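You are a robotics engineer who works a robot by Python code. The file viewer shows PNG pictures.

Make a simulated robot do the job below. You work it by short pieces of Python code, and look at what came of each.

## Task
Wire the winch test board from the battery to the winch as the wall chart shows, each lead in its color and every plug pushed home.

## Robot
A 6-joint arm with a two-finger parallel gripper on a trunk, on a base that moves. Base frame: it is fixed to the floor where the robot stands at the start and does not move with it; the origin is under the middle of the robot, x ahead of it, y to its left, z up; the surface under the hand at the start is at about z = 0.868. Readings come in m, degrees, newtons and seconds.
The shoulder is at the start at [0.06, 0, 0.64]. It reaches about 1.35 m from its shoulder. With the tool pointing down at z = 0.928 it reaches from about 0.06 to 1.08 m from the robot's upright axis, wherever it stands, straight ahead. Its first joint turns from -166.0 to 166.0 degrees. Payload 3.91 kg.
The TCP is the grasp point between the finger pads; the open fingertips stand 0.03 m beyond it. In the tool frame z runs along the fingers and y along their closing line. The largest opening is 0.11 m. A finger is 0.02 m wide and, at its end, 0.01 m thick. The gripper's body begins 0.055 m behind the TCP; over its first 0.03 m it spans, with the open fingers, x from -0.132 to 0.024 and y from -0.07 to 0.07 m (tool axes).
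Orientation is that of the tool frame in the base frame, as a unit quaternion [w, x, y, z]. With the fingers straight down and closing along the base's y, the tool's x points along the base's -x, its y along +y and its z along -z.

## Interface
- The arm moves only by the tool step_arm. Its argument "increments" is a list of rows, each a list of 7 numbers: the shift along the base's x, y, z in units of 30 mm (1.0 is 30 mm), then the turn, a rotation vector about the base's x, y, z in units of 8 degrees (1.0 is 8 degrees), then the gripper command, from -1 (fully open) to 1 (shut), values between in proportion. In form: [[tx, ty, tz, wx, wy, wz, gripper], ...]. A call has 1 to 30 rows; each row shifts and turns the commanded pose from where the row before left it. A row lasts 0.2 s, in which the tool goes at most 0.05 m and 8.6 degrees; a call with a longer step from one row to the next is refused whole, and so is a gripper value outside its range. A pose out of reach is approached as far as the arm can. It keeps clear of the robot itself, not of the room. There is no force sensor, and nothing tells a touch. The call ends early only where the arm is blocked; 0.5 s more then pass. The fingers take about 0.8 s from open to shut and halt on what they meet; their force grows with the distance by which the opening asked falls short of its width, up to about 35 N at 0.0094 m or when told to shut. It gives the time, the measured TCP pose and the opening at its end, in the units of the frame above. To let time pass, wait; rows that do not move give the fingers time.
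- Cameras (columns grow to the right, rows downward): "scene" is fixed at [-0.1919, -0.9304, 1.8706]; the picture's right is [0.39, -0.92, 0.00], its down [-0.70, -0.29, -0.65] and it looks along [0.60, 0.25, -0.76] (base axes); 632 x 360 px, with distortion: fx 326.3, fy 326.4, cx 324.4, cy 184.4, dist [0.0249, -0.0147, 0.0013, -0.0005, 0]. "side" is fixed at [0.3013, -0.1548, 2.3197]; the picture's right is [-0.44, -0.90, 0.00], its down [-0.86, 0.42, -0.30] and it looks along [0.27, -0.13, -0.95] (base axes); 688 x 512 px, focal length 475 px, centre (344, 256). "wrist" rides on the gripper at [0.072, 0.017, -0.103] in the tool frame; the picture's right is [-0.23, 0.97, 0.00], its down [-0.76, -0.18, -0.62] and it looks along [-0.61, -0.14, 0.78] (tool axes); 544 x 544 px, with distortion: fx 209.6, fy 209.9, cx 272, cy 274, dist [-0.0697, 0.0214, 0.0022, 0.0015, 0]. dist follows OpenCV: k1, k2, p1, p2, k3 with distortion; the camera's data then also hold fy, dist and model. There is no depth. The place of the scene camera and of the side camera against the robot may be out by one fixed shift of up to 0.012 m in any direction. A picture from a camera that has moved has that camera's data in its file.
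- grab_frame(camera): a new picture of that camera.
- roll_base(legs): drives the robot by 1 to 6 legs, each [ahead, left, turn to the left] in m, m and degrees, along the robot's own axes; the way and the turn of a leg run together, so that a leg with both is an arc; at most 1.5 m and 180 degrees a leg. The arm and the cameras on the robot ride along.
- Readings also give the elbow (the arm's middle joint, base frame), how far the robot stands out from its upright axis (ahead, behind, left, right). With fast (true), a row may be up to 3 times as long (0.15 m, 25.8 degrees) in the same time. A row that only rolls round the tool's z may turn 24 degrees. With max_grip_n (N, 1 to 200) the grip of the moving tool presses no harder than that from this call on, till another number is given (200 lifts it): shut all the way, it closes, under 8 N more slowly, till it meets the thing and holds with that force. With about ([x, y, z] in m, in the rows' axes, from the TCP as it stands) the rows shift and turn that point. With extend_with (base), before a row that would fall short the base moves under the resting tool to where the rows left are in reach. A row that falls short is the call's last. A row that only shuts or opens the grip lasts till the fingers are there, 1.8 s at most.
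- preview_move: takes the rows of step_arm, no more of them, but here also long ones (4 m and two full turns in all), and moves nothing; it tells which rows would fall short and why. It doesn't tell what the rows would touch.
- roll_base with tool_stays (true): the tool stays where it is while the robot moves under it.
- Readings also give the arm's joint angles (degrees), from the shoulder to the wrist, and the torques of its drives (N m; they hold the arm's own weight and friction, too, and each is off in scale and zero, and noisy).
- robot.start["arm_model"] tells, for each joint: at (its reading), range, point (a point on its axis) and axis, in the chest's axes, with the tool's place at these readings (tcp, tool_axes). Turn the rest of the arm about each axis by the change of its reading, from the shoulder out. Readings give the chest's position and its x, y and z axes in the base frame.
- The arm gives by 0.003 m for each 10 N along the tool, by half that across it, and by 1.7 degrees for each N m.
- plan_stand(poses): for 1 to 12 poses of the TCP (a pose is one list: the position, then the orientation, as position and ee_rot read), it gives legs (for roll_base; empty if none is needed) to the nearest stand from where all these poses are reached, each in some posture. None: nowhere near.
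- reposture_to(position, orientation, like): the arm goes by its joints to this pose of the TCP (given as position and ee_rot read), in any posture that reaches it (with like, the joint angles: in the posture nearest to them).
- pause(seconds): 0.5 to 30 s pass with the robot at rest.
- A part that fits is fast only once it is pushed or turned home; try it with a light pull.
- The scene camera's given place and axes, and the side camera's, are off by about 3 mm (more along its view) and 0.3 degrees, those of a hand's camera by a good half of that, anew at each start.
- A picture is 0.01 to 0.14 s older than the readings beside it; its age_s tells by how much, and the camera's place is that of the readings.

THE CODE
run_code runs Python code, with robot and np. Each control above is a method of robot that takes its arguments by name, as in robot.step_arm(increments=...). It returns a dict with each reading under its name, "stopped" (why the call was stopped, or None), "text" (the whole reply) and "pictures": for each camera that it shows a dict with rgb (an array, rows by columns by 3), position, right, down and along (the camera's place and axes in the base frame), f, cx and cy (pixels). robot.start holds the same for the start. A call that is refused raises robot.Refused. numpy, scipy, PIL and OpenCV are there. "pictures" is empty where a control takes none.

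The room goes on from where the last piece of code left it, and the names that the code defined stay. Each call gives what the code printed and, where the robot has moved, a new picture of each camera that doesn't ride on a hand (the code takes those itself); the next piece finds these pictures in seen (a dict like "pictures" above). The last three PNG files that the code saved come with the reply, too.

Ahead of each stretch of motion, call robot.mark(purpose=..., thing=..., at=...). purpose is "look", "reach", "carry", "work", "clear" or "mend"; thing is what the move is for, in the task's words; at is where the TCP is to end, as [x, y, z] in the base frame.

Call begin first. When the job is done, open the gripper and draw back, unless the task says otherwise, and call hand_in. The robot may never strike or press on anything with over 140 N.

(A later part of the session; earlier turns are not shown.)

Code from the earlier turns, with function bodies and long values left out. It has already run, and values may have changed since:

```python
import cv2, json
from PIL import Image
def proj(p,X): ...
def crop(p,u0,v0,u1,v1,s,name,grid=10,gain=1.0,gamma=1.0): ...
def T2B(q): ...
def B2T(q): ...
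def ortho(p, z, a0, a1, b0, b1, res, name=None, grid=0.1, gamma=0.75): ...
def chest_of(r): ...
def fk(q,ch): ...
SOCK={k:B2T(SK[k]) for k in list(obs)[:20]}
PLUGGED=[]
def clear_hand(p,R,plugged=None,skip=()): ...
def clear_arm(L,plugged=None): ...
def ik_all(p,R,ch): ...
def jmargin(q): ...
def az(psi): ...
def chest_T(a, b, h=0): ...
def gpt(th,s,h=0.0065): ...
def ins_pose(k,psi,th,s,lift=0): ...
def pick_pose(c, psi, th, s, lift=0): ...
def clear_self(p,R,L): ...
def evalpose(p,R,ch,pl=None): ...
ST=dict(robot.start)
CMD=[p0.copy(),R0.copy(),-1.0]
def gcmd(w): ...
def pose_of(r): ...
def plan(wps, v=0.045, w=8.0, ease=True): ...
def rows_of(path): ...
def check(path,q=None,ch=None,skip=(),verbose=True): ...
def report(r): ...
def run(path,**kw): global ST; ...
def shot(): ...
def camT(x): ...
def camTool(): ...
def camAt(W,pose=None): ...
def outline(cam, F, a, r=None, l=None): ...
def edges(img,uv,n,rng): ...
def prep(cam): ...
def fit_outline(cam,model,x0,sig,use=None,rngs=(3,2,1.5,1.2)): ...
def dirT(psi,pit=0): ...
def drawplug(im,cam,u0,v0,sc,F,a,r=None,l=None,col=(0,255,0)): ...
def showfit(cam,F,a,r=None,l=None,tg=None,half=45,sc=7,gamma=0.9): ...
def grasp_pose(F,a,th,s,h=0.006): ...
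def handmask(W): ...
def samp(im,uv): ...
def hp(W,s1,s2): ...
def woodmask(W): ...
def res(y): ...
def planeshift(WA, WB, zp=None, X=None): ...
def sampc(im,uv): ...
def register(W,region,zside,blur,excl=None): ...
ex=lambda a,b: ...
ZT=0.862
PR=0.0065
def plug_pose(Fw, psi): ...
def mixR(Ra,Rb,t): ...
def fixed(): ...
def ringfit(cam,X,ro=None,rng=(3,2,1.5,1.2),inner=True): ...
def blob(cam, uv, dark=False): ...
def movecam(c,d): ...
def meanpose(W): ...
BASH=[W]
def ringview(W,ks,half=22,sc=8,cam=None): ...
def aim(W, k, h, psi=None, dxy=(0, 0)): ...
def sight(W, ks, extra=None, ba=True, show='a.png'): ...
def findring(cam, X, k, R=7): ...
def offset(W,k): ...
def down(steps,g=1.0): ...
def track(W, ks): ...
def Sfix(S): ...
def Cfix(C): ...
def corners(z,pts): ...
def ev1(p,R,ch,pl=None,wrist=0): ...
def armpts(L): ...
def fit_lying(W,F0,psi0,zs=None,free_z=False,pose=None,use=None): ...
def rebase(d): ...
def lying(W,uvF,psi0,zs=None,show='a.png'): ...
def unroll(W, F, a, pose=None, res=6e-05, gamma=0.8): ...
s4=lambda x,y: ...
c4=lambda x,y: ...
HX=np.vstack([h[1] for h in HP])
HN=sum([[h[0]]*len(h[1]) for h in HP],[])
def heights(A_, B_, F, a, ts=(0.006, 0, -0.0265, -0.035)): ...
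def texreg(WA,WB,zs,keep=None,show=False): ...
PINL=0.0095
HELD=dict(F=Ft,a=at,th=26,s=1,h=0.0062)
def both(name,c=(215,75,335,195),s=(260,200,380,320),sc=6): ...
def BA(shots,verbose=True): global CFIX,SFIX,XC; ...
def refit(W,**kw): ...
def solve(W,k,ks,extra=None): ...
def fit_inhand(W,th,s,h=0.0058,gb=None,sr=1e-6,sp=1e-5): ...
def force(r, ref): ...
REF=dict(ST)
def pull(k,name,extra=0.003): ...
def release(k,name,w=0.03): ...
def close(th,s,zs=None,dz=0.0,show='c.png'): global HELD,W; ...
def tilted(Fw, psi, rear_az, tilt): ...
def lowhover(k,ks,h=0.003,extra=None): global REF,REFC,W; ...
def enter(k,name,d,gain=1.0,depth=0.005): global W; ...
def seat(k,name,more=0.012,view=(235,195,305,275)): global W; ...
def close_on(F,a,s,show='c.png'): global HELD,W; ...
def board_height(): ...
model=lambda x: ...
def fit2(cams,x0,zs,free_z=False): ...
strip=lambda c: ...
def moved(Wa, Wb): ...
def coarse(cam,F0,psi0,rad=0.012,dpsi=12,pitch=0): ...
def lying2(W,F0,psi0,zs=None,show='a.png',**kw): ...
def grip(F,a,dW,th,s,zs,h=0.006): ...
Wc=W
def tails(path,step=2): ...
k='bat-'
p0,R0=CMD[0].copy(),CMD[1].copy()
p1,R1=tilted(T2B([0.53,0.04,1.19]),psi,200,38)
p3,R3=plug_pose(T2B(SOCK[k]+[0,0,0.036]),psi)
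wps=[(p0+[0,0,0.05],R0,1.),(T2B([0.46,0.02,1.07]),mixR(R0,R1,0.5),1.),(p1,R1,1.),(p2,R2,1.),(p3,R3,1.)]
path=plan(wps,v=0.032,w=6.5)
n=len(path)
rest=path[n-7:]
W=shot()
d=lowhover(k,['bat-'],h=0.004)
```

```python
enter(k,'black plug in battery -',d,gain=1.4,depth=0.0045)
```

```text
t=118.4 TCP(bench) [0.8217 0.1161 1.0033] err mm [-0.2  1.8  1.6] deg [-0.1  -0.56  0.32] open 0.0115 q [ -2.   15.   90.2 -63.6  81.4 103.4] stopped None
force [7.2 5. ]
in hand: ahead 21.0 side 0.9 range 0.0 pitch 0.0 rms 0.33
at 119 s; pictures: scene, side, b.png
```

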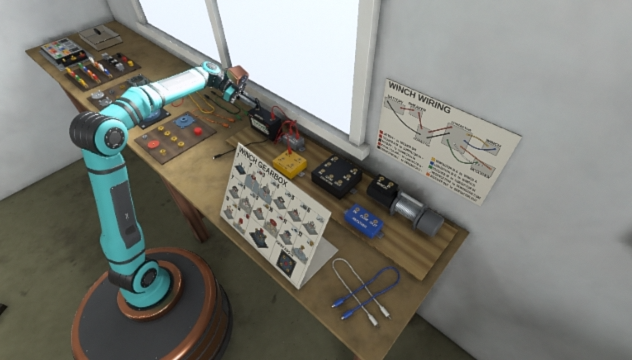

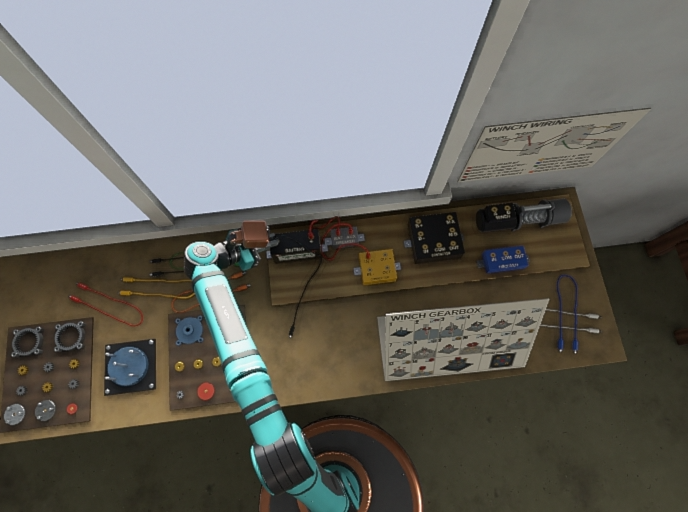

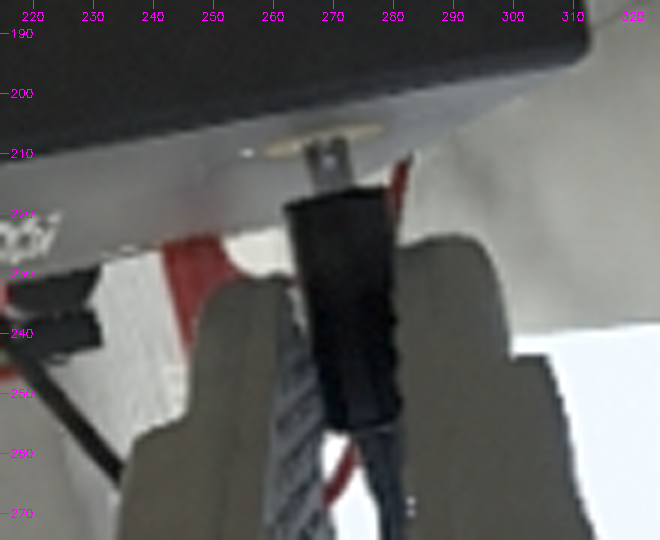

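```python
_pull0=pull
def pull(k,name,extra=0.0035):
    f,dz=_pull0(k,name,extra)
    if f[0]>-4:
        run(down([-0.0015])); f=force(ST,REF); print('pull force',f)
    return f,dz
ok=seat(k,'black plug in battery -',more=0.0115); print(ok)
S,C=fixed(); ortho(Sfix(S),ZT+PR,0.4,0.92,-0.25,0.25,0.0006,'a.png',grid=0.05)
```

```text
t=119.6 TCP(bench) [0.8204 0.116  0.9959] err mm [-1.5  1.7  5.7] deg [-0.64 -0.98  0.45] open 0.0116 q [ -2.1  15.1  90.9 -64.4  81.  104.4] stopped None
press force [21.7 11.6] hand sank 7.4 mm
in hand: ahead 20.8 side 1.0 range 0.0 pitch 0.0 rms 0.21
t=120.4 TCP(bench) [0.8222 0.1154 0.9965] err mm [ 0.2  1.1 -3.6] deg [ 0.39 -0.09  0.44] open 0.0115 q [ -1.9  15.1  90.4 -63.   81.2 103.3] stopped None
pull force [-7.8 -3.1] hand rose 0.6 mm
True
at 121 s; pictures: scene, side, b.png, a.png
```

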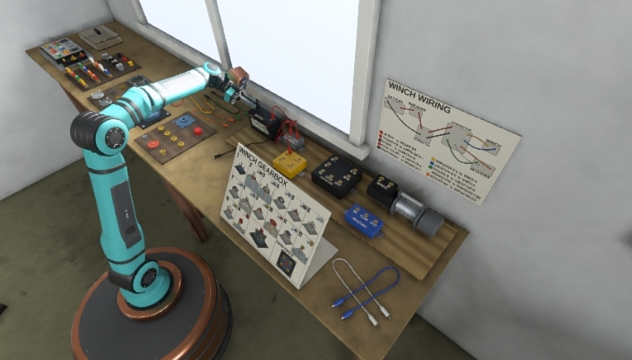

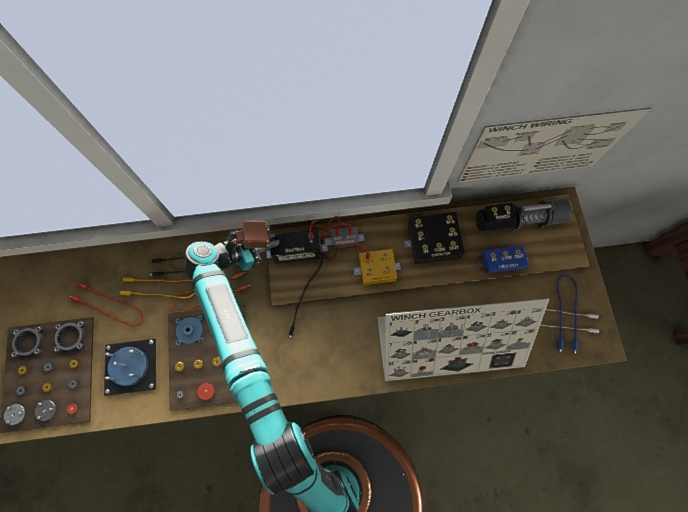

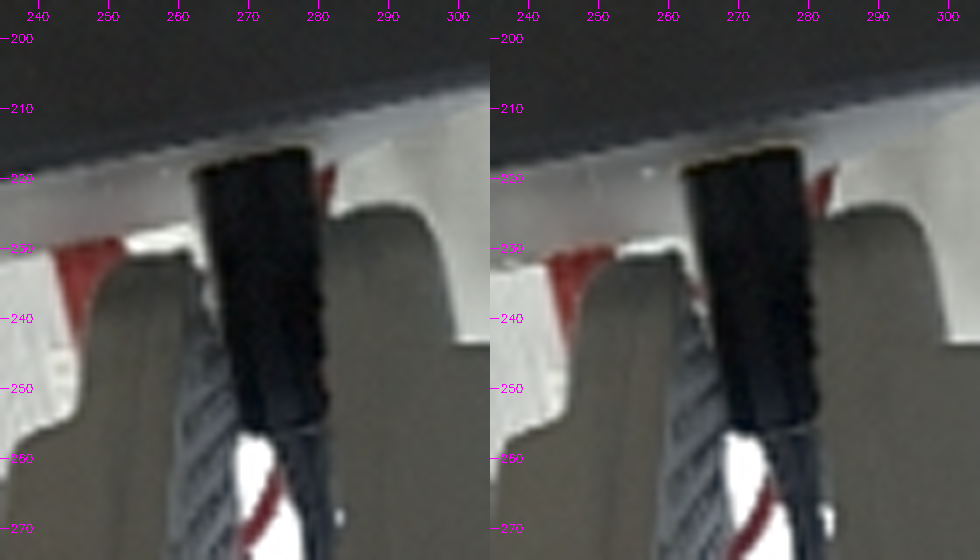

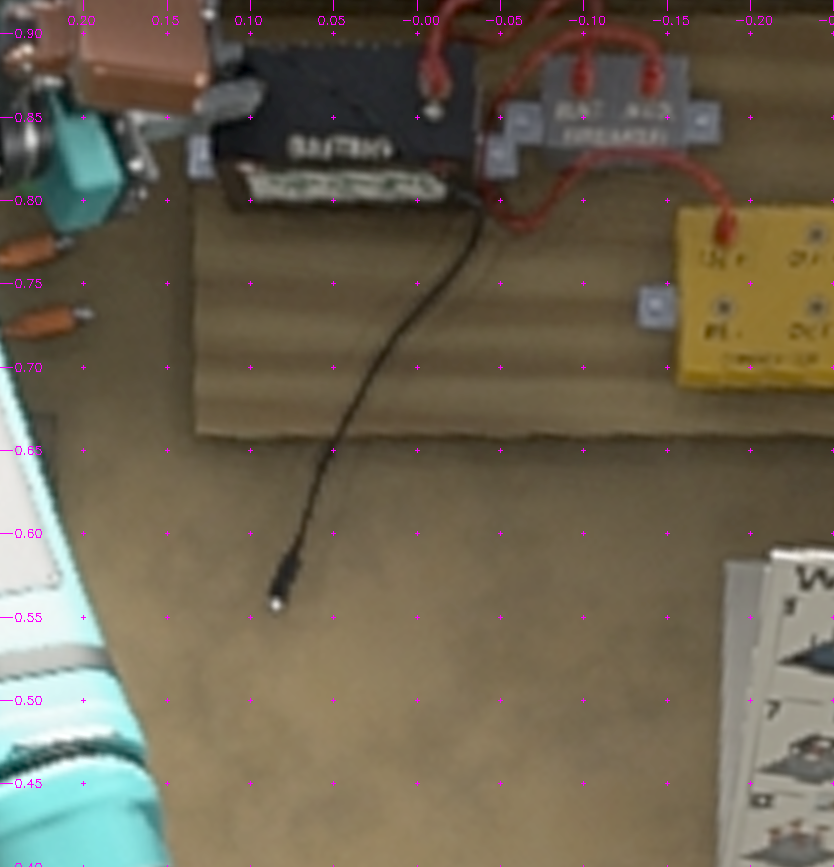

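```python
def pair(a0,a1,b0,b1,z,name='a.png',res=0.0005):
    S,C=fixed(); i1=ortho(Sfix(S),z,a0,a1,b0,b1,res,None,grid=0.05,gamma=0.6); i2=ortho(Cfix(C),z,a0,a1,b0,b1,res,None,grid=0.05,gamma=0.6)
    Image.fromarray(np.hstack([i1,i2])).save(name); return S,C
S,C=pair(0.5,0.85,-0.1,0.2,ZT+PR)
F0=T2B([0.562,0.083,ZT+PR])
for th in(20,24,26):
    p,R=grasp_pose(F0,az(157),th,1); print(th,ev1(p,R,chest_of(ST)))
    H=B2T(HX@R.T+p); m=np.array([n=='housing' for n in HN]); i=np.argmin(np.where(m,H[:,2],9)); print(H[i],H[m].min(0),H[m].max(0))
```

```text
20 hand=32 housing/board | q=[ 16   2 108   8  88  24] arm=114 wrist/board self=23
[ 0.7005 -0.0345  0.9063] [ 0.6642 -0.0395  0.9063] [0.7472 0.0629 0.9872]
24 hand=22 housing/board | q=[ 17   3 107  10  91  23] arm=109 wrist/board self=20
[ 0.7014 -0.0348  0.896 ] [ 0.6661 -0.0417  0.896 ] [0.7524 0.0621 0.9786]
26 hand=17 housing/board | q=[ 17   4 107  11  93  23] arm=106 wrist/board self=19
[ 0.7017 -0.035   0.8908] [ 0.667  -0.0427  0.8908] [0.7548 0.0617 0.9741]
at 121 s; pictures: a.png
```

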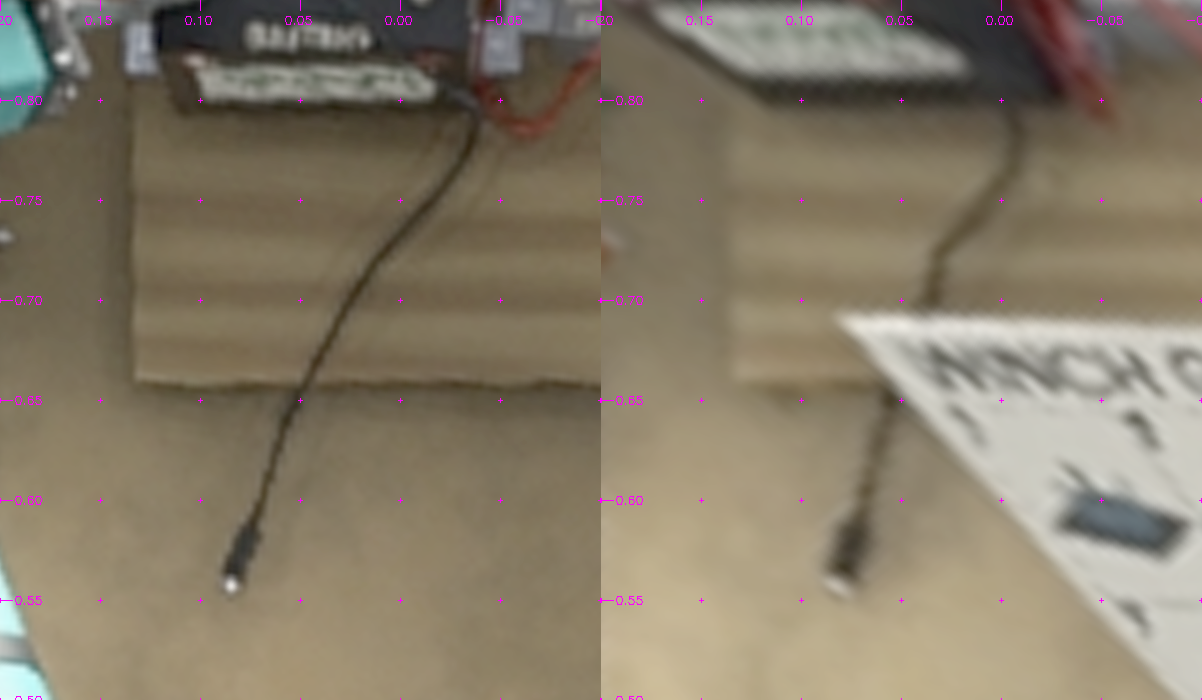

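```python
release('bat-','black plug in battery -',w=0.03)
p0,R0=CMD[0].copy(),CMD[1].copy(); g=gcmd(0.032); th=25
F0=T2B([0.564,0.082,ZT+PR]); pg,Rg=grasp_pose(F0,az(157),th,1)
wps=[(p0-R0[:,2]*0.025,R0,g),(p0-R0[:,2]*0.06,R0,g),(T2B([0.72,0.17,1.05]),mixR(R0,Rg,0.25),g),(T2B([0.61,0.10,1.0]),mixR(R0,Rg,0.8),g),(pg+[0,0,0.032],Rg,g)]
path=plan(wps); c=check(path[2:])
if c and c['hand']>0.012 and c['arm']>0.03:
    run(path[:2]); robot.mark(purpose='reach',thing='black lead, second plug',at=[float(v) for v in pg]); run(path[2:])
    W=shot(); F,a,dW=lying2(W,F0,157,ZT); Image.fromarray(W['rgb']).resize((816,816)).save('b.png')
```

```text
t=121.2 TCP(bench) [0.8204 0.1135 0.9968] err mm [-1.6 -0.8 -0.5] deg [-0.1   0.07  0.35] open 0.0297 q [ -1.9  15.1  90.5 -63.4  81.3 103.2] stopped None
n=13 hand 39 housing/battery@12 arm 131 wrist/plug bat+@12 self 17 jm 19 dq 9 min|j6| 85 q [ 17.   3. 104.  10.  96.  24.]
t=122.4 TCP(bench) [0.7951 0.1633 1.0265] err mm [-4.5 -0.7 -0.7] deg [-0.08  0.08 -0.  ] open 0.0315 q [ -6.   14.3  88.3 -61.3  86.2 101.8] stopped None
t=125.5 TCP(bench) [0.5892 0.0686 0.9243] err mm [-1.6 -2.1 -1.6] deg [ 0.18 -0.14 -0.13] open 0.0315 q [ 17.4   2.4 104.8  10.4  95.3  23.3] stopped None
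face [0.5621 0.0847 0.8685] psi 157.4 rms 0.31 | by size dz -2.5 | pose-cmd [-1.4 -1.5 -0.7]
at 126 s; pictures: scene, side, a.png, b.png
```

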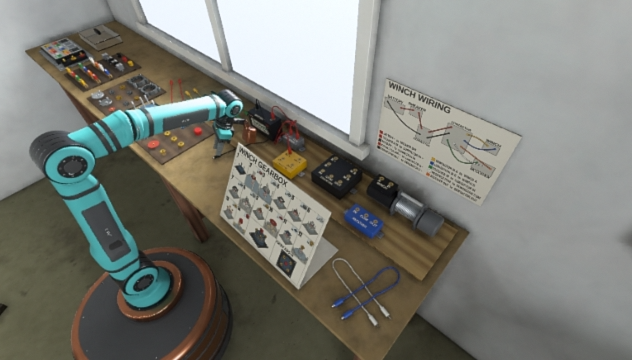

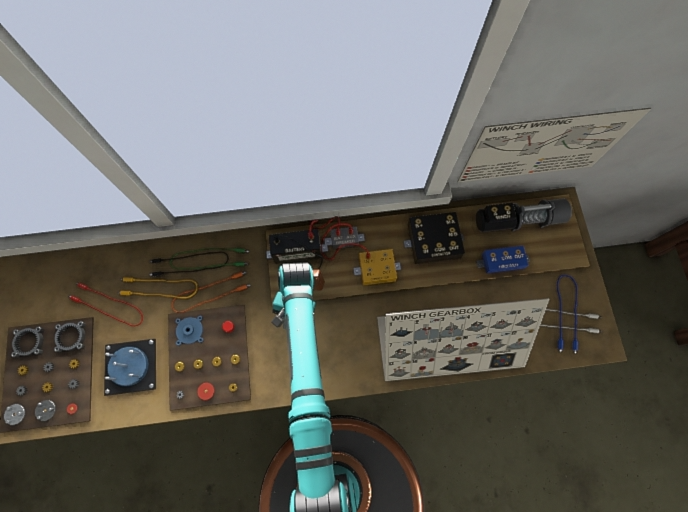

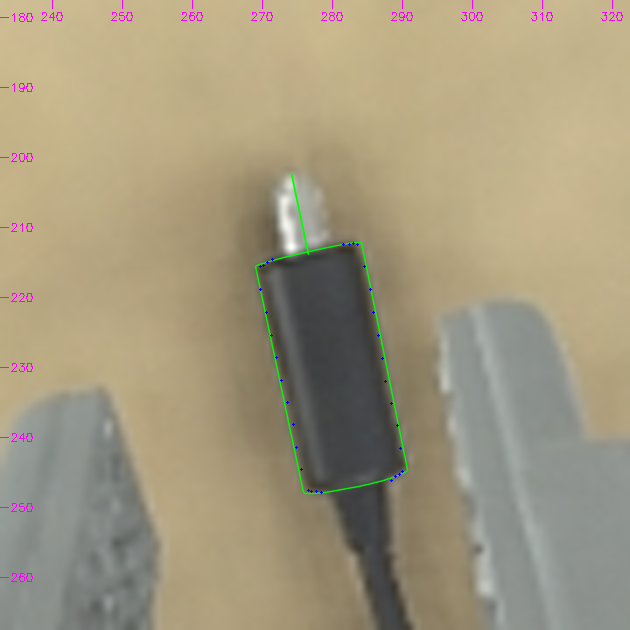

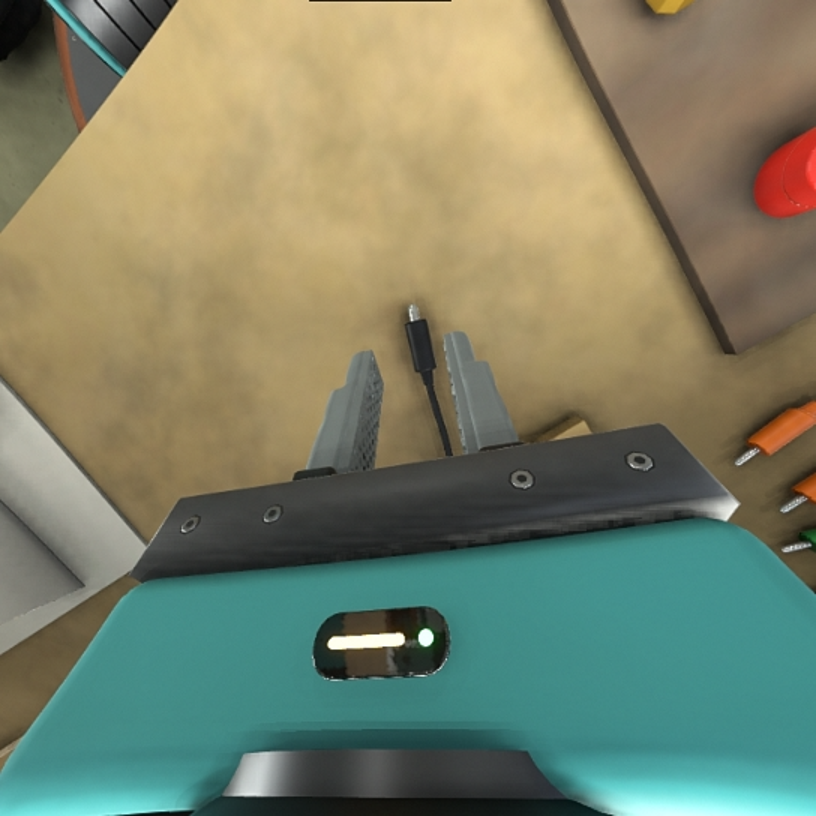

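```python
grip(F,a,dW,th,1,ZT); Wc=W
k='cIN-'
def tails(path,step=2,anchor=None):
    for x,R,g in path[::step]+[path[-1]]:
        t=B2T(-R@HELD['a']); z=B2T(-R[:,2]); Fw=B2T(x+R@HELD['F'])
        s_='' if anchor is None else 'dist %.3f'%np.linalg.norm(Fw+t*0.036-SOCK[anchor]-[0,0,0.036])
        print(np.round(Fw,3),'tail az %.0f el %.0f | hand az %.0f el %.0f'%(np.degrees(np.arctan2(t[1],t[0]))%360,np.degrees(np.arcsin(np.clip(t[2],-1,1))),np.degrees(np.arctan2(z[1],z[0]))%360,np.degrees(np.arcsin(z[2]))),s_)
for psi in(125,135,142):
    p3,R3=plug_pose(T2B(SOCK[k]+[0,0,0.0]),psi); print(psi,ev1(p3,R3,chest_of(ST)))
```

```text
n=2 hand 19 housing/board@1 arm 107 wrist/board@1 self 18 jm 21 dq 2 min|j6| 92 q [ 16.   4. 107.  10.  92.  23.]
t=126.4 TCP(bench) [0.5909 0.0744 0.8918] err mm [ 0.4 -0.6 -2.1] deg [ 0.11  0.18 -0.2 ] open 0.0315 q [ 16.7   3.5 107.   10.1  92.5  23.1] stopped None
t=127.1 TCP(bench) [0.5912 0.0748 0.8919] err mm [ 0.8 -0.1 -2. ] deg [ 0.    0.29 -0.17] open 0.0111 q [ 16.7   3.6 107.   10.1  92.5  23.2] stopped None
corner above surface -0.2 mm
in hand: ahead 21.5 side -0.1 range 0.0 pitch 0.0 rms 0.27
125 hand=30 cam/board | q=[ 21  -1 118 -80  47 104] arm=91 wrist/board self=41
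135 hand=34 fing/connector | q=[ 24  -3 120 -84  36 102] arm=96 wrist/board self=46
142 hand=35 fing/connector | q=[ 27  -5 122 -87  27 101] arm=85 fore/card self=49
at 127 s; pictures: scene, side, c.png
```

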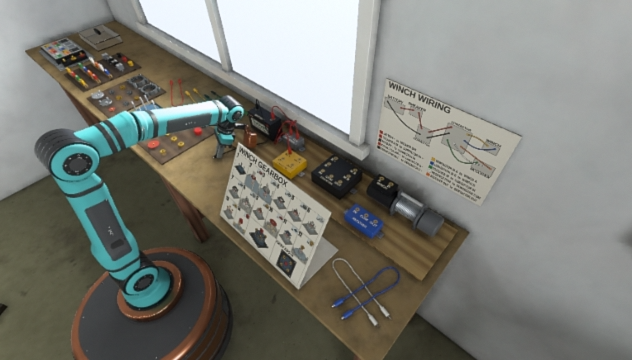

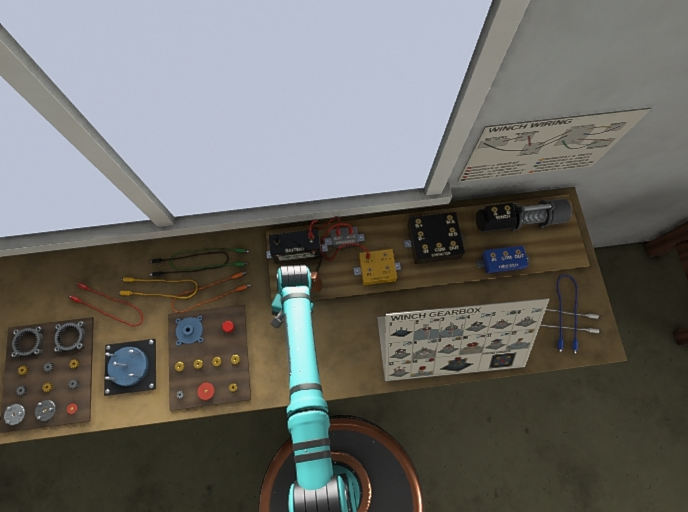

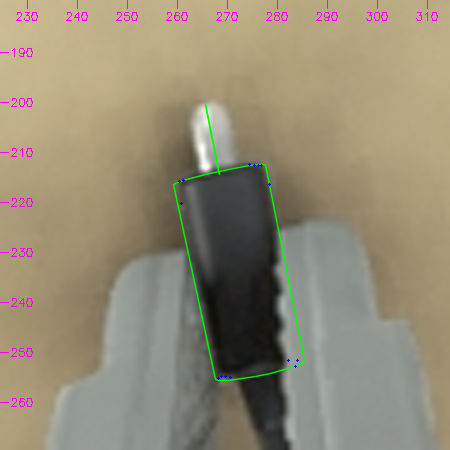

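```python
psi=132; p0,R0=CMD[0].copy(),CMD[1].copy()
p2,R2=tilted(T2B([0.68,-0.115,0.995]),psi,35,32)
p3,R3=plug_pose(T2B(SOCK[k]+[0,0,0.036]),psi)
wps=[(p0+[0,0,0.04],mixR(R0,R2,0.09),1.),(T2B([0.625,0.01,1.01]),mixR(R0,R2,0.55),1.),(p2,R2,1.),(p3+T2B([-0.006,0.012,0.012]),mixR(R2,R3,0.8),1.),(p3,R3,1.)]
path=plan(wps,v=0.032,w=6.5); c=check(path); tails(path,3,'bat-')
if c and c['hand']>0.012 and c['arm']>0.03 and c['self']>0.007:
    robot.mark(purpose='carry',thing='black lead, plug to connector IN -',at=[float(v) for v in p3]); run(path)
    W=shot(); moved(Wc,W); d=solve(W,k,['cIN-','cOUT-']); Image.fromarray(W['rgb']).resize((816,816)).save('b.png')
    S,C=both('a.png',c=(210,80,330,200),s=(270,200,400,320),sc=5)
```

```text
n=20 hand 39 housing/battery@0 arm 109 wrist/card@19 self 20 jm 23 dq 8 min|j6| 40 q [ 23.  -4. 117. -78.  40.  96.]
[0.563 0.085 0.885] tail az 338 el 2 | hand az 342 el 67 dist 0.264
[0.575 0.066 0.938] tail az 340 el 18 | hand az 36 el 78 dist 0.234
[0.602 0.018 0.968] tail az 347 el 34 | hand az 94 el 68 dist 0.216
[ 0.632 -0.032  0.981] tail az 359 el 47 | hand az 110 el 51 dist 0.214
[ 0.667 -0.09   0.991] tail az 22 el 56 | hand az 115 el 33 dist 0.228
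[ 0.695 -0.138  0.985] tail az 35 el 68 | hand az 122 el 26 dist 0.256
[ 0.72  -0.176  0.954] tail az 35 el 87 | hand az 131 el 25 dist 0.288
[ 0.724 -0.18   0.948] tail az 273 el 90 | hand az 132 el 25 dist 0.292
t=132.2 TCP(bench) [ 0.7073 -0.1609  0.9768] err mm [ 0.   0.5 -1.9] deg [0.13 0.14 0.28] open 0.0111 q [ 23.6  -4.3 117.  -77.8  39.2  96. ] stopped None
shift in hand [-0.1 -0.1 -0. ] rms 0.33 opening 0.0111 0.0111
cIN- [0.2 0.5] r 7.3 e 0.26 f 0.92; cOUT- [0.6 0.1] r 7.9 e 0.13 f 0.86; 
rms 0.67 mount [ 0.4 -1.5  1. ] [ 0.14 -0.07 -0.11] scale 0.0017
shot 65 d [-0.1  0.  -0.3] [ 0.  0. -0.] {'cIN-': (-0.0, -0.0)}
in hand: ahead 21.5 side -0.2 range 0.0 pitch 0.0 rms 0.33
pin tip - socket (mm) [-0.4  0.3 25. ] toward hand 0.5 sideways 0.1 axis [-0.1  0. ]
sigma [0.8 1.1 0.4] pose-cmd [-0.3  0.2 -1.5]
at 132 s; pictures: scene, side, c.png, b.png, a.png
```

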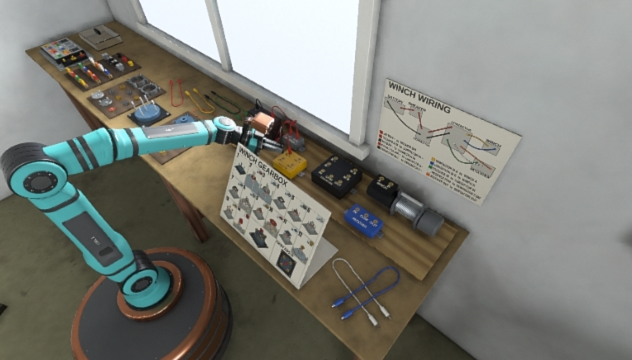

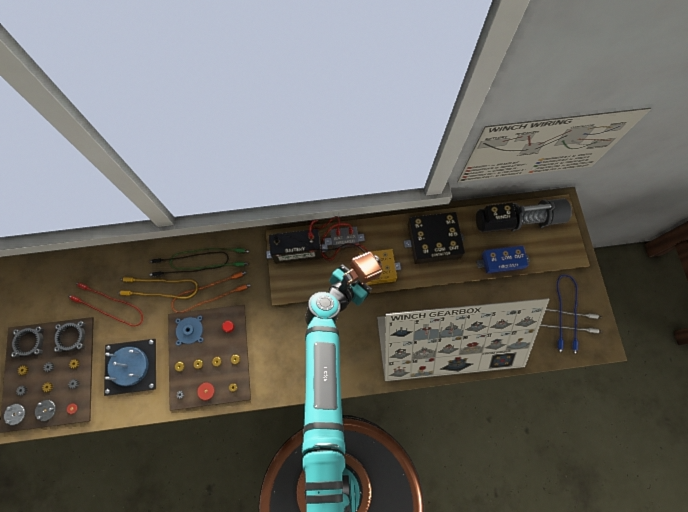

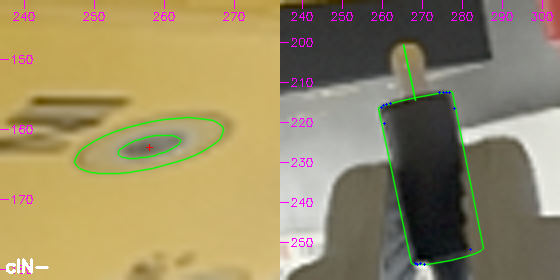

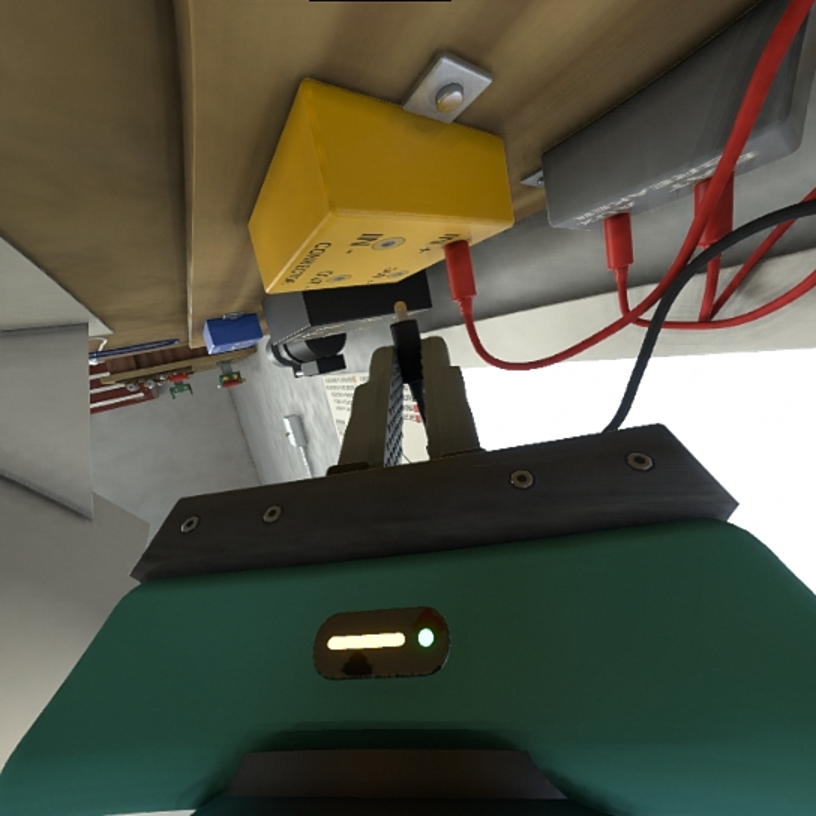

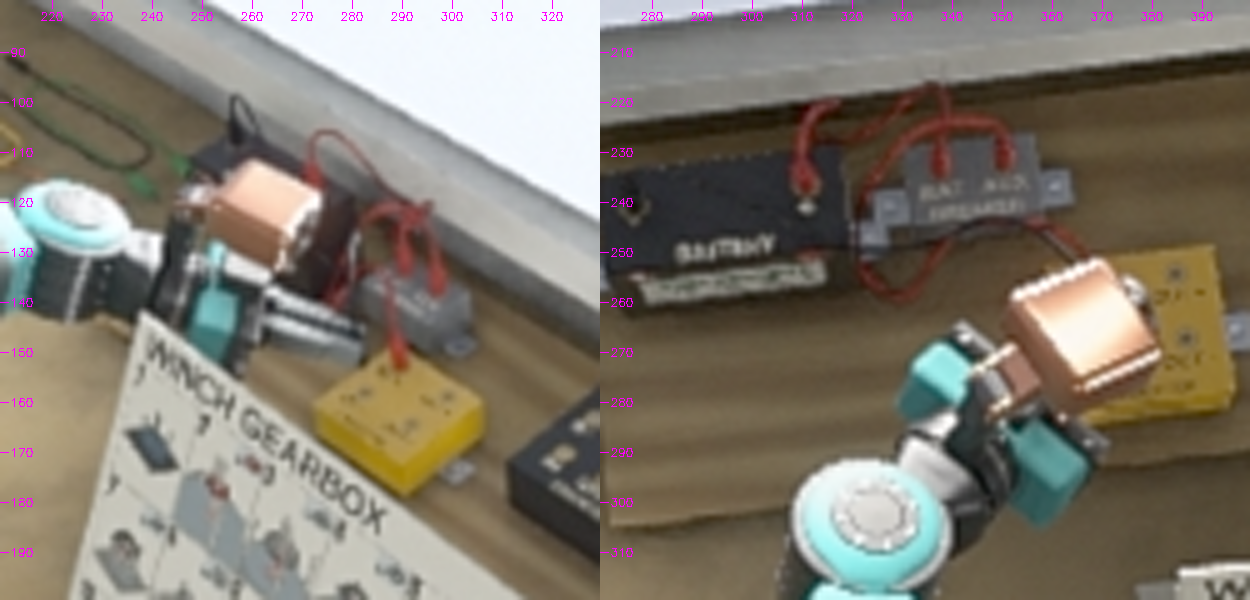

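```python
d=lowhover(k,['cIN-'],h=0.004)
def zoom(W,k,name='b.png'):
    ct=camTool(); tip=proj(ct,HELD['F']+HELD['a']*PINL); u0,v0=int(tip[0])-35,int(tip[1])-30; s=9
    im=crop(W,u0,v0,u0+70,v0+60,s,None,gamma=0.7); px=lambda uv:tuple(int(round(t)) for t in (np.array(uv)-[u0,v0]+0.5)*s)
    for t in np.arange(0,0.022,0.002): cv2.circle(im,px(proj(ct,HELD['F']+HELD['a']*t)),1,(0,255,0),-1)
    if k in W.get('obs',{}): cv2.drawMarker(im,px(W['obs'][k]),(255,0,0),0,9)
    Image.fromarray(im).save(name)
zoom(W,k)
```

```text
n=4 hand 47 fing/connector@2 arm 109 wrist/connector@2 self 46 jm 29 dq 2 min|j6| 39 q [ 23.  -3. 118. -81.  39. 100.]
t=133.2 TCP(bench) [ 0.7072 -0.1614  0.9588] err mm [-0.3  0.2  1.1] deg [0.17 0.25 0.3 ] open 0.0111 q [ 23.5  -3.6 118.4 -80.3  38.9  99.2] stopped None
cIN- [-0.3 -2.3] r 7.3 e 0.13 f 0.92; 
rms 0.66 mount [ 0.4 -1.5  1.1] [ 0.14 -0.07 -0.11] scale 0.0017
shot 66 d [-0.2 -0.2  0.4] [-0.  0. -0.] {'cIN-': (-0.0, 0.0)}
in hand: ahead 21.8 side 0.0 range -0.0 pitch -0.0 rms 0.38
pin tip - socket (mm) [0.1 0.3 6.3] toward hand 0.2 sideways -0.3 axis [-0.2  0.1]
sigma [0.9 1.2 0.3] pose-cmd [-0.2  0.4  1.1]
at 133 s; pictures: scene, side, c.png, b.png
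```

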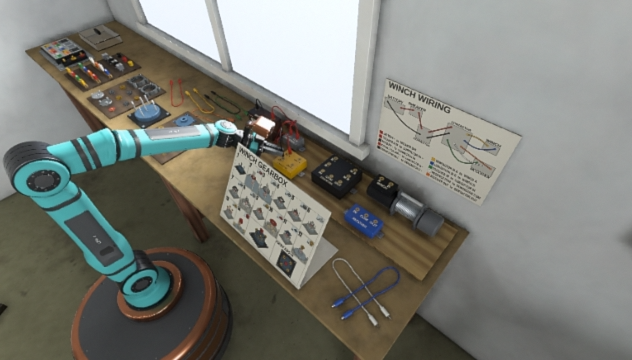

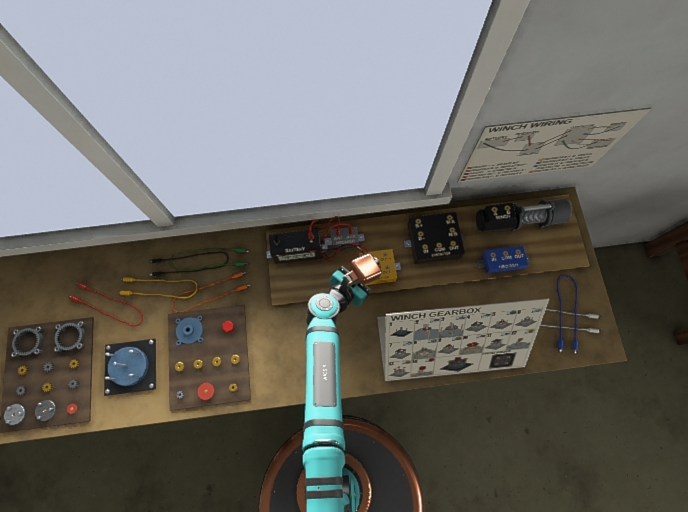

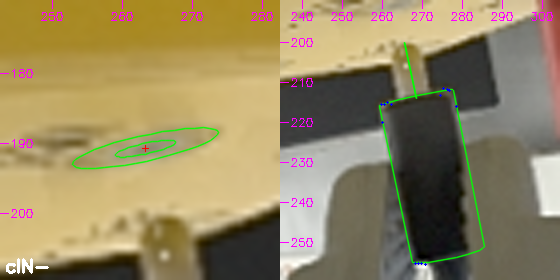

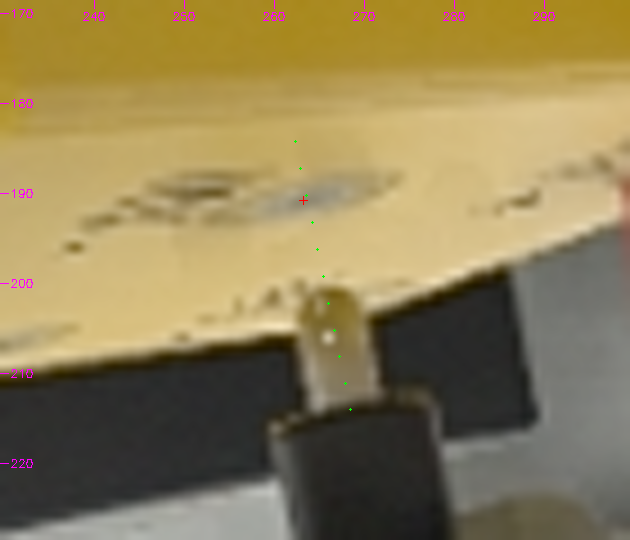

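```python
enter(k,'black plug in connector IN -',d,gain=1.3,depth=0.0042)
```

```text
t=134.4 TCP(bench) [ 0.7083 -0.1616  0.9489] err mm [0.8 0.4 1.7] deg [-0.27 -0.07  0.22] open 0.0111 q [ 23.5  -3.2 119.3 -82.4  38.8 101.7] stopped None
force [8.  2.9]
in hand: ahead 22.6 side 0.1 range -0.0 pitch -0.0 rms 0.18
at 134 s; pictures: scene, side, b.png
```

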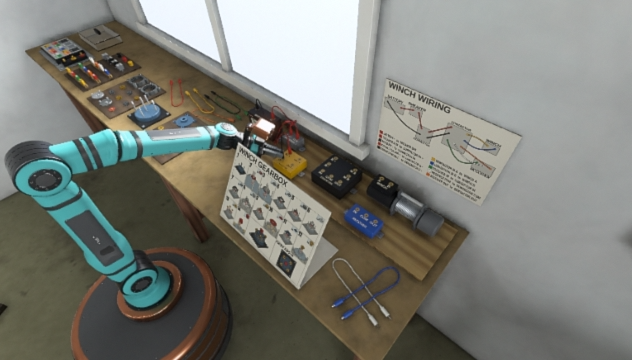

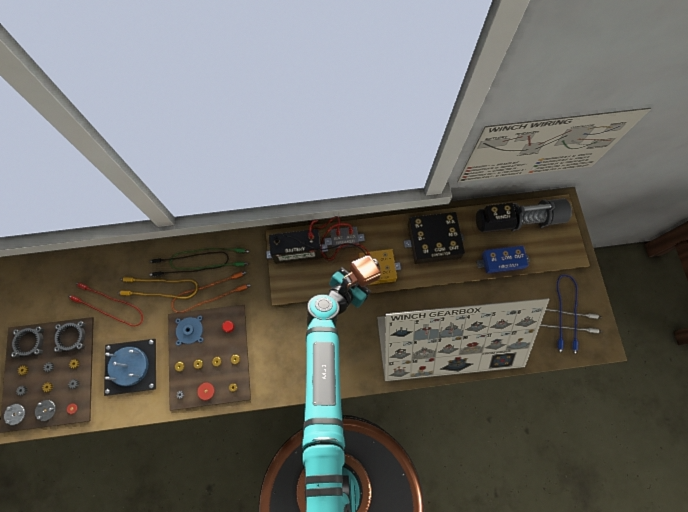

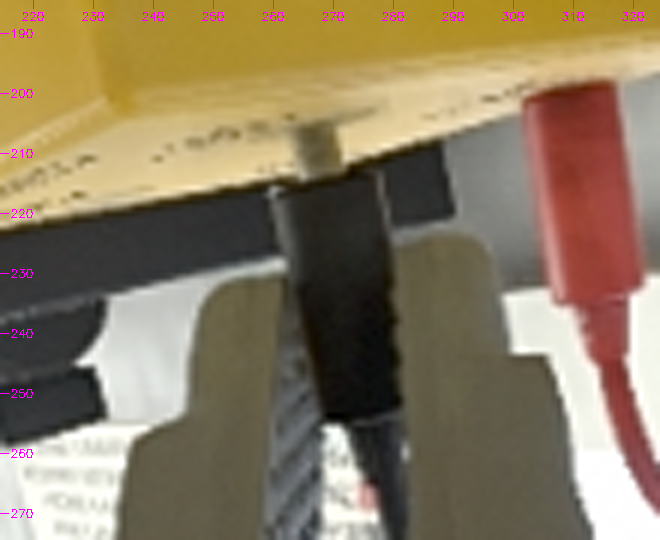

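```python
ok=seat(k,'black plug in connector IN -',more=0.011); print(ok)
S,C=fixed(); ortho(Sfix(S),ZT+PR,0.58,0.92,0.1,0.85,0.0006,'a.png',grid=0.05,gamma=0.6)
ortho(Sfix(S),ZT+PR,0.33,0.92,-0.95,-0.15,0.0007,'c.png',grid=0.05,gamma=0.6)
```

```text
t=135.4 TCP(bench) [ 0.7068 -0.1613  0.9404] err mm [-0.7  0.7  4.2] deg [-0.51 -0.33  0.21] open 0.0111 q [ 23.4  -2.9 120.  -84.5  38.9 103.9] stopped None
press force [15.2  8.7] hand sank 8.5 mm
in hand: ahead 20.1 side 0.1 range -0.0 pitch 0.0 rms 0.16
t=136.1 TCP(bench) [ 0.7069 -0.1615  0.9402] err mm [-0.6  0.5 -2.6] deg [-0.14  0.06  0.29] open 0.0112 q [ 23.5  -3.  119.8 -83.1  38.6 102.6] stopped None
pull force [-6.3  0.4] hand rose -0.2 mm
True
at 136 s; pictures: scene, side, b.png, a.png, c.png
```

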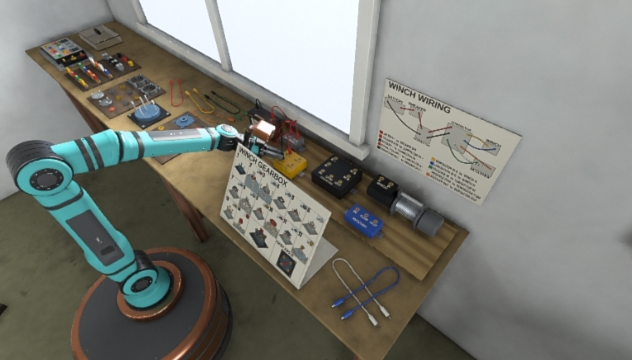

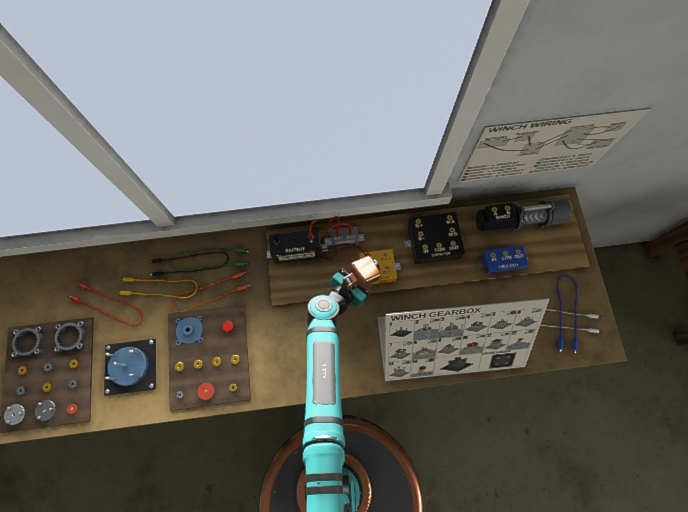

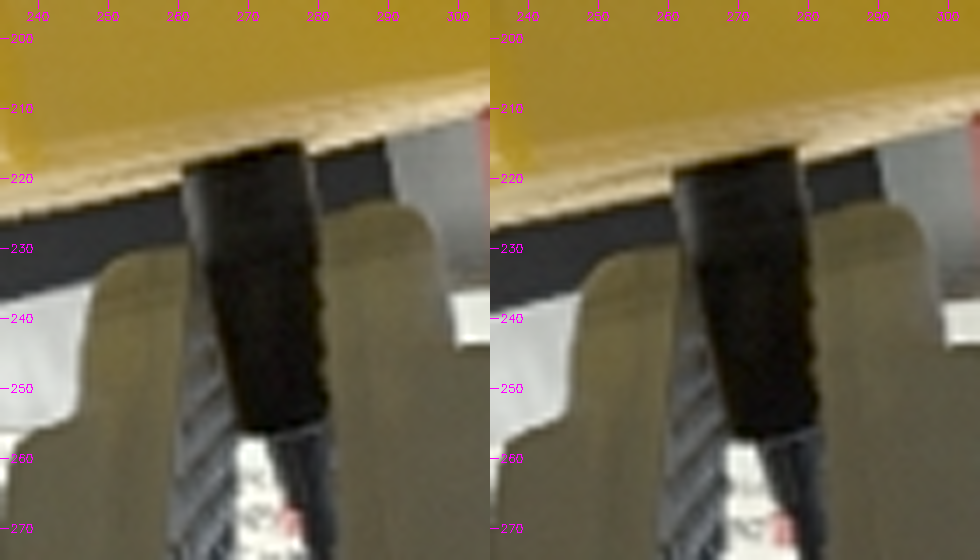

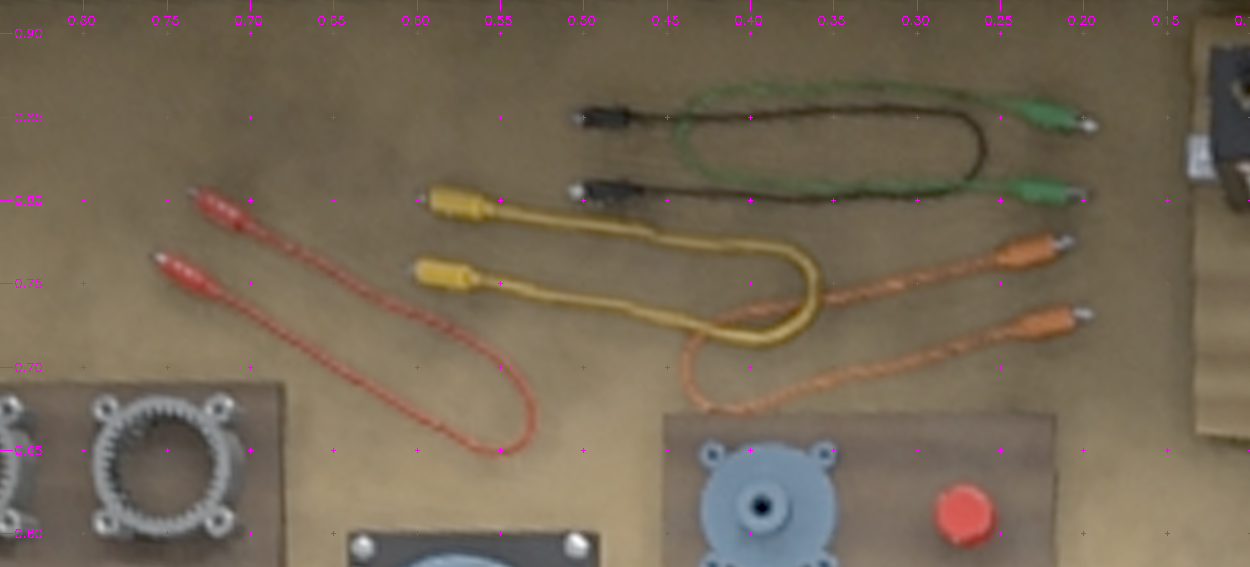

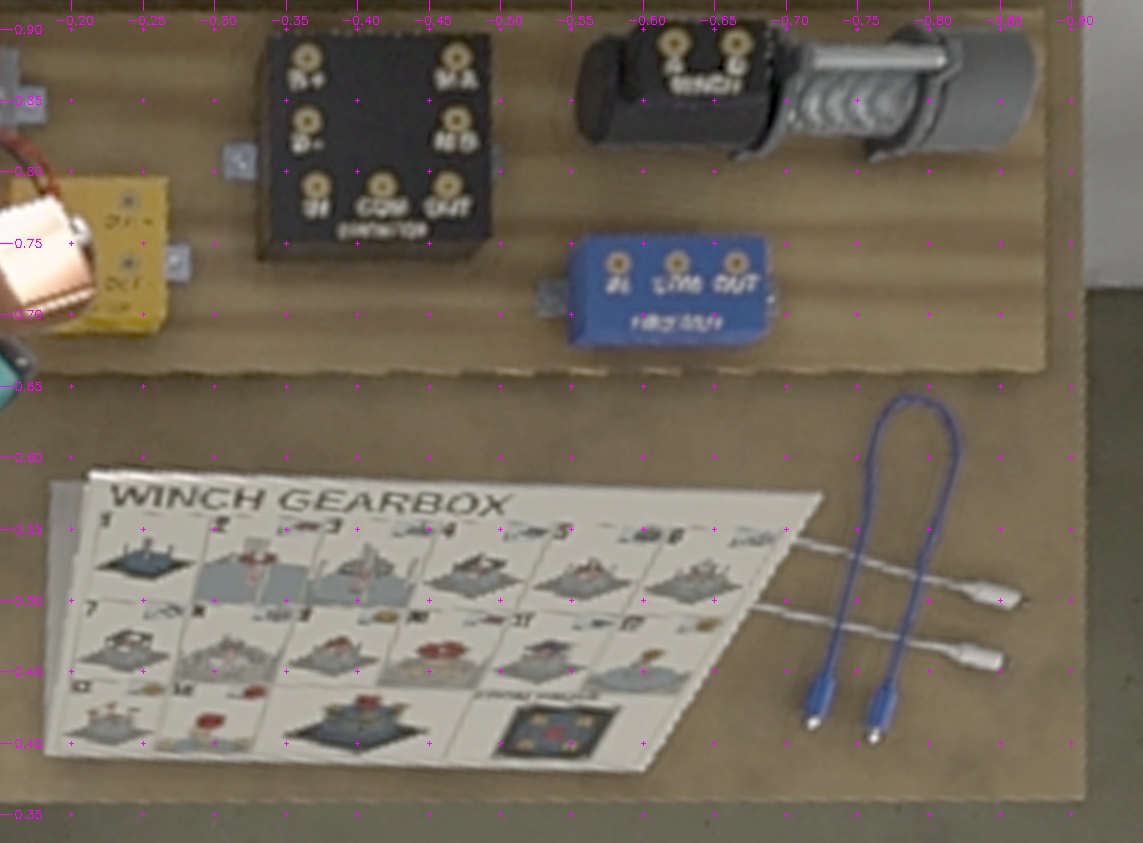

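```python
print([(j['range']) for j in robot.start['arm_model']['joints']] if 'joints' in robot.start['arm_model'] else robot.start['arm_model'])
print({kk:v for kk,v in ST.items() if kk not in('pictures','text')})
pl=PLUGGED+['cIN-']
for c in([0.803,0.733],[0.760,0.752]):
    p,R=grasp_pose(T2B(c+[ZT+PR]),az(60),28,1); print(ev1(p,R,chest_of(ST),pl))
def brief(p,R,ch,pl):
    o=[]
    for q in ik_all(p,R,ch):
        if q[4]<0: continue
        L=fk(q,ch)[2]; ca=clear_arm(L,pl); o.append('%3.0f %-12s s%3.0f j6=%3.0f jm%3.0f'%(ca[0]*1e3,ca[1],clear_self(p,R,L)*1e3,q[4],jmargin(q)))
    return o[0] if o else 'none'.ljust(34)
poses=[('cOUT+',ins_pose('cOUT+',275,26,1)),('B+',ins_pose('B+',235,24,1)),('cOUT-',ins_pose('cOUT-',270,26,1)),('B-',ins_pose('B-',235,24,1)),
 ('M1',grasp_pose(T2B([0.62,-0.47,ZT+PR]),az(255),24,1)),('M2',grasp_pose(T2B([0.61,-0.40,ZT+PR]),az(262),24,1)),('MA',ins_pose('MA',215,26,1)),('wA',ins_pose('wA',250,15,1)),('rIN',ins_pose('rIN',280,28,1)),('kIN',ins_pose('kIN',230,28,1)),
 ('blue',grasp_pose(T2B([0.41,-0.76,ZT+PR]),az(170),28,1)),('white',grasp_pose(T2B([0.50,-0.86,ZT+PR]),az(258),28,1))]
for n,(p,R) in poses:
    h=clear_hand(p,R,pl); print('%-6s hand %3.0f %-18s'%(n,h[0]*1e3,h[1]),' | '.join(brief(p,R,chest_T(a_,b_,90-18.8),pl) for a_,b_ in((0.4,-1.27),(0.5,-1.27),(0.58,-1.27))))
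```

```text
{'at': [-25.28, -4.7, 0.0, 88.01, -0.07, 96.58, 25.25], 'range': [[-164.0, 164.0], [-84.0, 118.0], [0.0, 0.0], [2.0, 147.0], [-164.0, 164.0], [-115.0, 115.0], [-172.0, 172.0]], 'point': [[-0.0012, -0.0003, -0.1493], [-0.0016, -0.0004, 0.0007], [-0.0152, -0.0068, 0.1779], [-0.0052, -0.0019, 0.5953], [0.147, 0.07, 0.662], [0.4811, 0.2278, 0.7062], [0.4814, 0.2278, 0.6362]], 'axis': [[0.0024, 0.0007, -1.0], [-0.427, 0.9042, -0.0004], [0.0, 0.0, 0.0], [-0.427, 0.9042, -0.0004], [0.8978, 0.4241, 0.1189], [-0.4269, 0.9043, -0.0017], [0.0046, 0.0003, -1.0]], 'slides': [False, False, False, False, False, False, False], 'tcp': [0.482, 0.2279, 0.5012], 'tool_axes': [[-1.0, -0.0004, -0.0046], [-0.0004, 1.0, 0.0003], [0.0046, 0.0003, -1.0]]}
{'stopped': None, 'time_s': 136.1, 'position': [0.6171, -0.3807, 0.9402], 'ee_rot': [0.45, 0.462, 0.705, -0.296], 'opening': 0.0112, 'joint angles': [23.5, -3.0, 0.0, 119.8, -83.1, 38.6, 102.6], 'joint torques': [0.07, -31.6, -0.52, -13.57, -1.18, 0.56, 0.1], 'elbow': [0.0722, -0.0044, 1.2342], "joints allow a turn about the tool's z of": [70.0, -270.0], 'robot x, y, heading': [-0.0026, 0.0021, 0.0], 'stands out': [0.653, 0.305, 0.305, 0.416], 'chest position': [0.0612, -0.0004, 0.6398], 'chest axes': [[1.0, 0.0001, -0.0028], [-0.0001, 1.0, 0.001], [0.0028, -0.001, 1.0]]}
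hand=24 housing/table | q=[-23  33  65  10  55 158] arm=74 upper/table self=27
hand=15 housing/gbase | q=[-26  31  69   9  53 161] arm=72 fore/gbase self=28
cOUT+  hand -26 cam/contactor       35 wrist/contactor s 52 j6= 31 jm 68 |  35 wrist/contactor s 53 j6= 24 jm 62 |  35 wrist/contactor s 53 j6= 19 jm 59
B+     hand -16 cam/contactor       35 wrist/winch  s 54 j6=  9 jm 55 |  32 wrist/winch  s 53 j6= 15 jm 50 |  30 wrist/winch  s 52 j6= 20 jm 47
cOUT-  hand  14 cam/contactor       36 wrist/contactor s 53 j6= 23 jm 64 |  36 wrist/contactor s 54 j6= 16 jm 59 |  36 wrist/contactor s 55 j6= 11 jm 57
B-     hand  10 cam/contactor       46 wrist/contactor s 53 j6= 11 jm 53 |  46 wrist/contactor s 52 j6= 18 jm 48 |  46 wrist/contactor s 51 j6= 23 jm 46
M1     hand  21 housing/contactor   -7 fore/card    s  1 j6=104 jm 11 |  22 fore/card    s  5 j6=102 jm 13 |  46 fore/card    s  8 j6=102 jm 13
M2     hand  -1 housing/connector  -28 fore/card    s -6 j6=109 jm  6 |  -1 fore/card    s -3 j6=107 jm  8 |  26 upper/table  s -0 j6=107 jm  8
MA     hand  -8 body/winch          38 wrist/winch  s 50 j6= 28 jm 47 |  38 wrist/winch  s 48 j6= 35 jm 43 |  39 wrist/winch  s 45 j6= 41 jm 41
wA     hand   0 cam/winch           32 wrist/winch  s 49 j6= 22 jm 33 |  35 wrist/winch  s 50 j6= 15 jm 27 |  40 wrist/winch  s 51 j6=  9 jm 11
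rIN    hand  -6 body/winch          12 wrist/winch  s 44 j6= 44 jm 32 |  13 wrist/winch  s 47 j6= 36 jm 26 |  13 wrist/winch  s 50 j6= 29 jm 23
kIN    hand  28 fing/contactor      27 fore/card    s 53 j6= 21 jm 52 |  42 fore/card    s 52 j6= 27 jm 49 |  54 fore/card    s 50 j6= 32 jm 47
blue   hand  24 housing/table      115 wrist/table  s 37 j6= 75 jm 24 | 115 wrist/table  s 37 j6= 69 jm 22 | 115 wrist/table  s 36 j6= 64 jm 22
white  hand  24 housing/table       75 wrist/card   s 10 j6= 96 jm 19 |  80 wrist/card   s 12 j6= 96 jm 19 |  83 wrist/card   s 15 j6= 95 jm 20
at 136 s; pictures: none, as the robot has not moved
```

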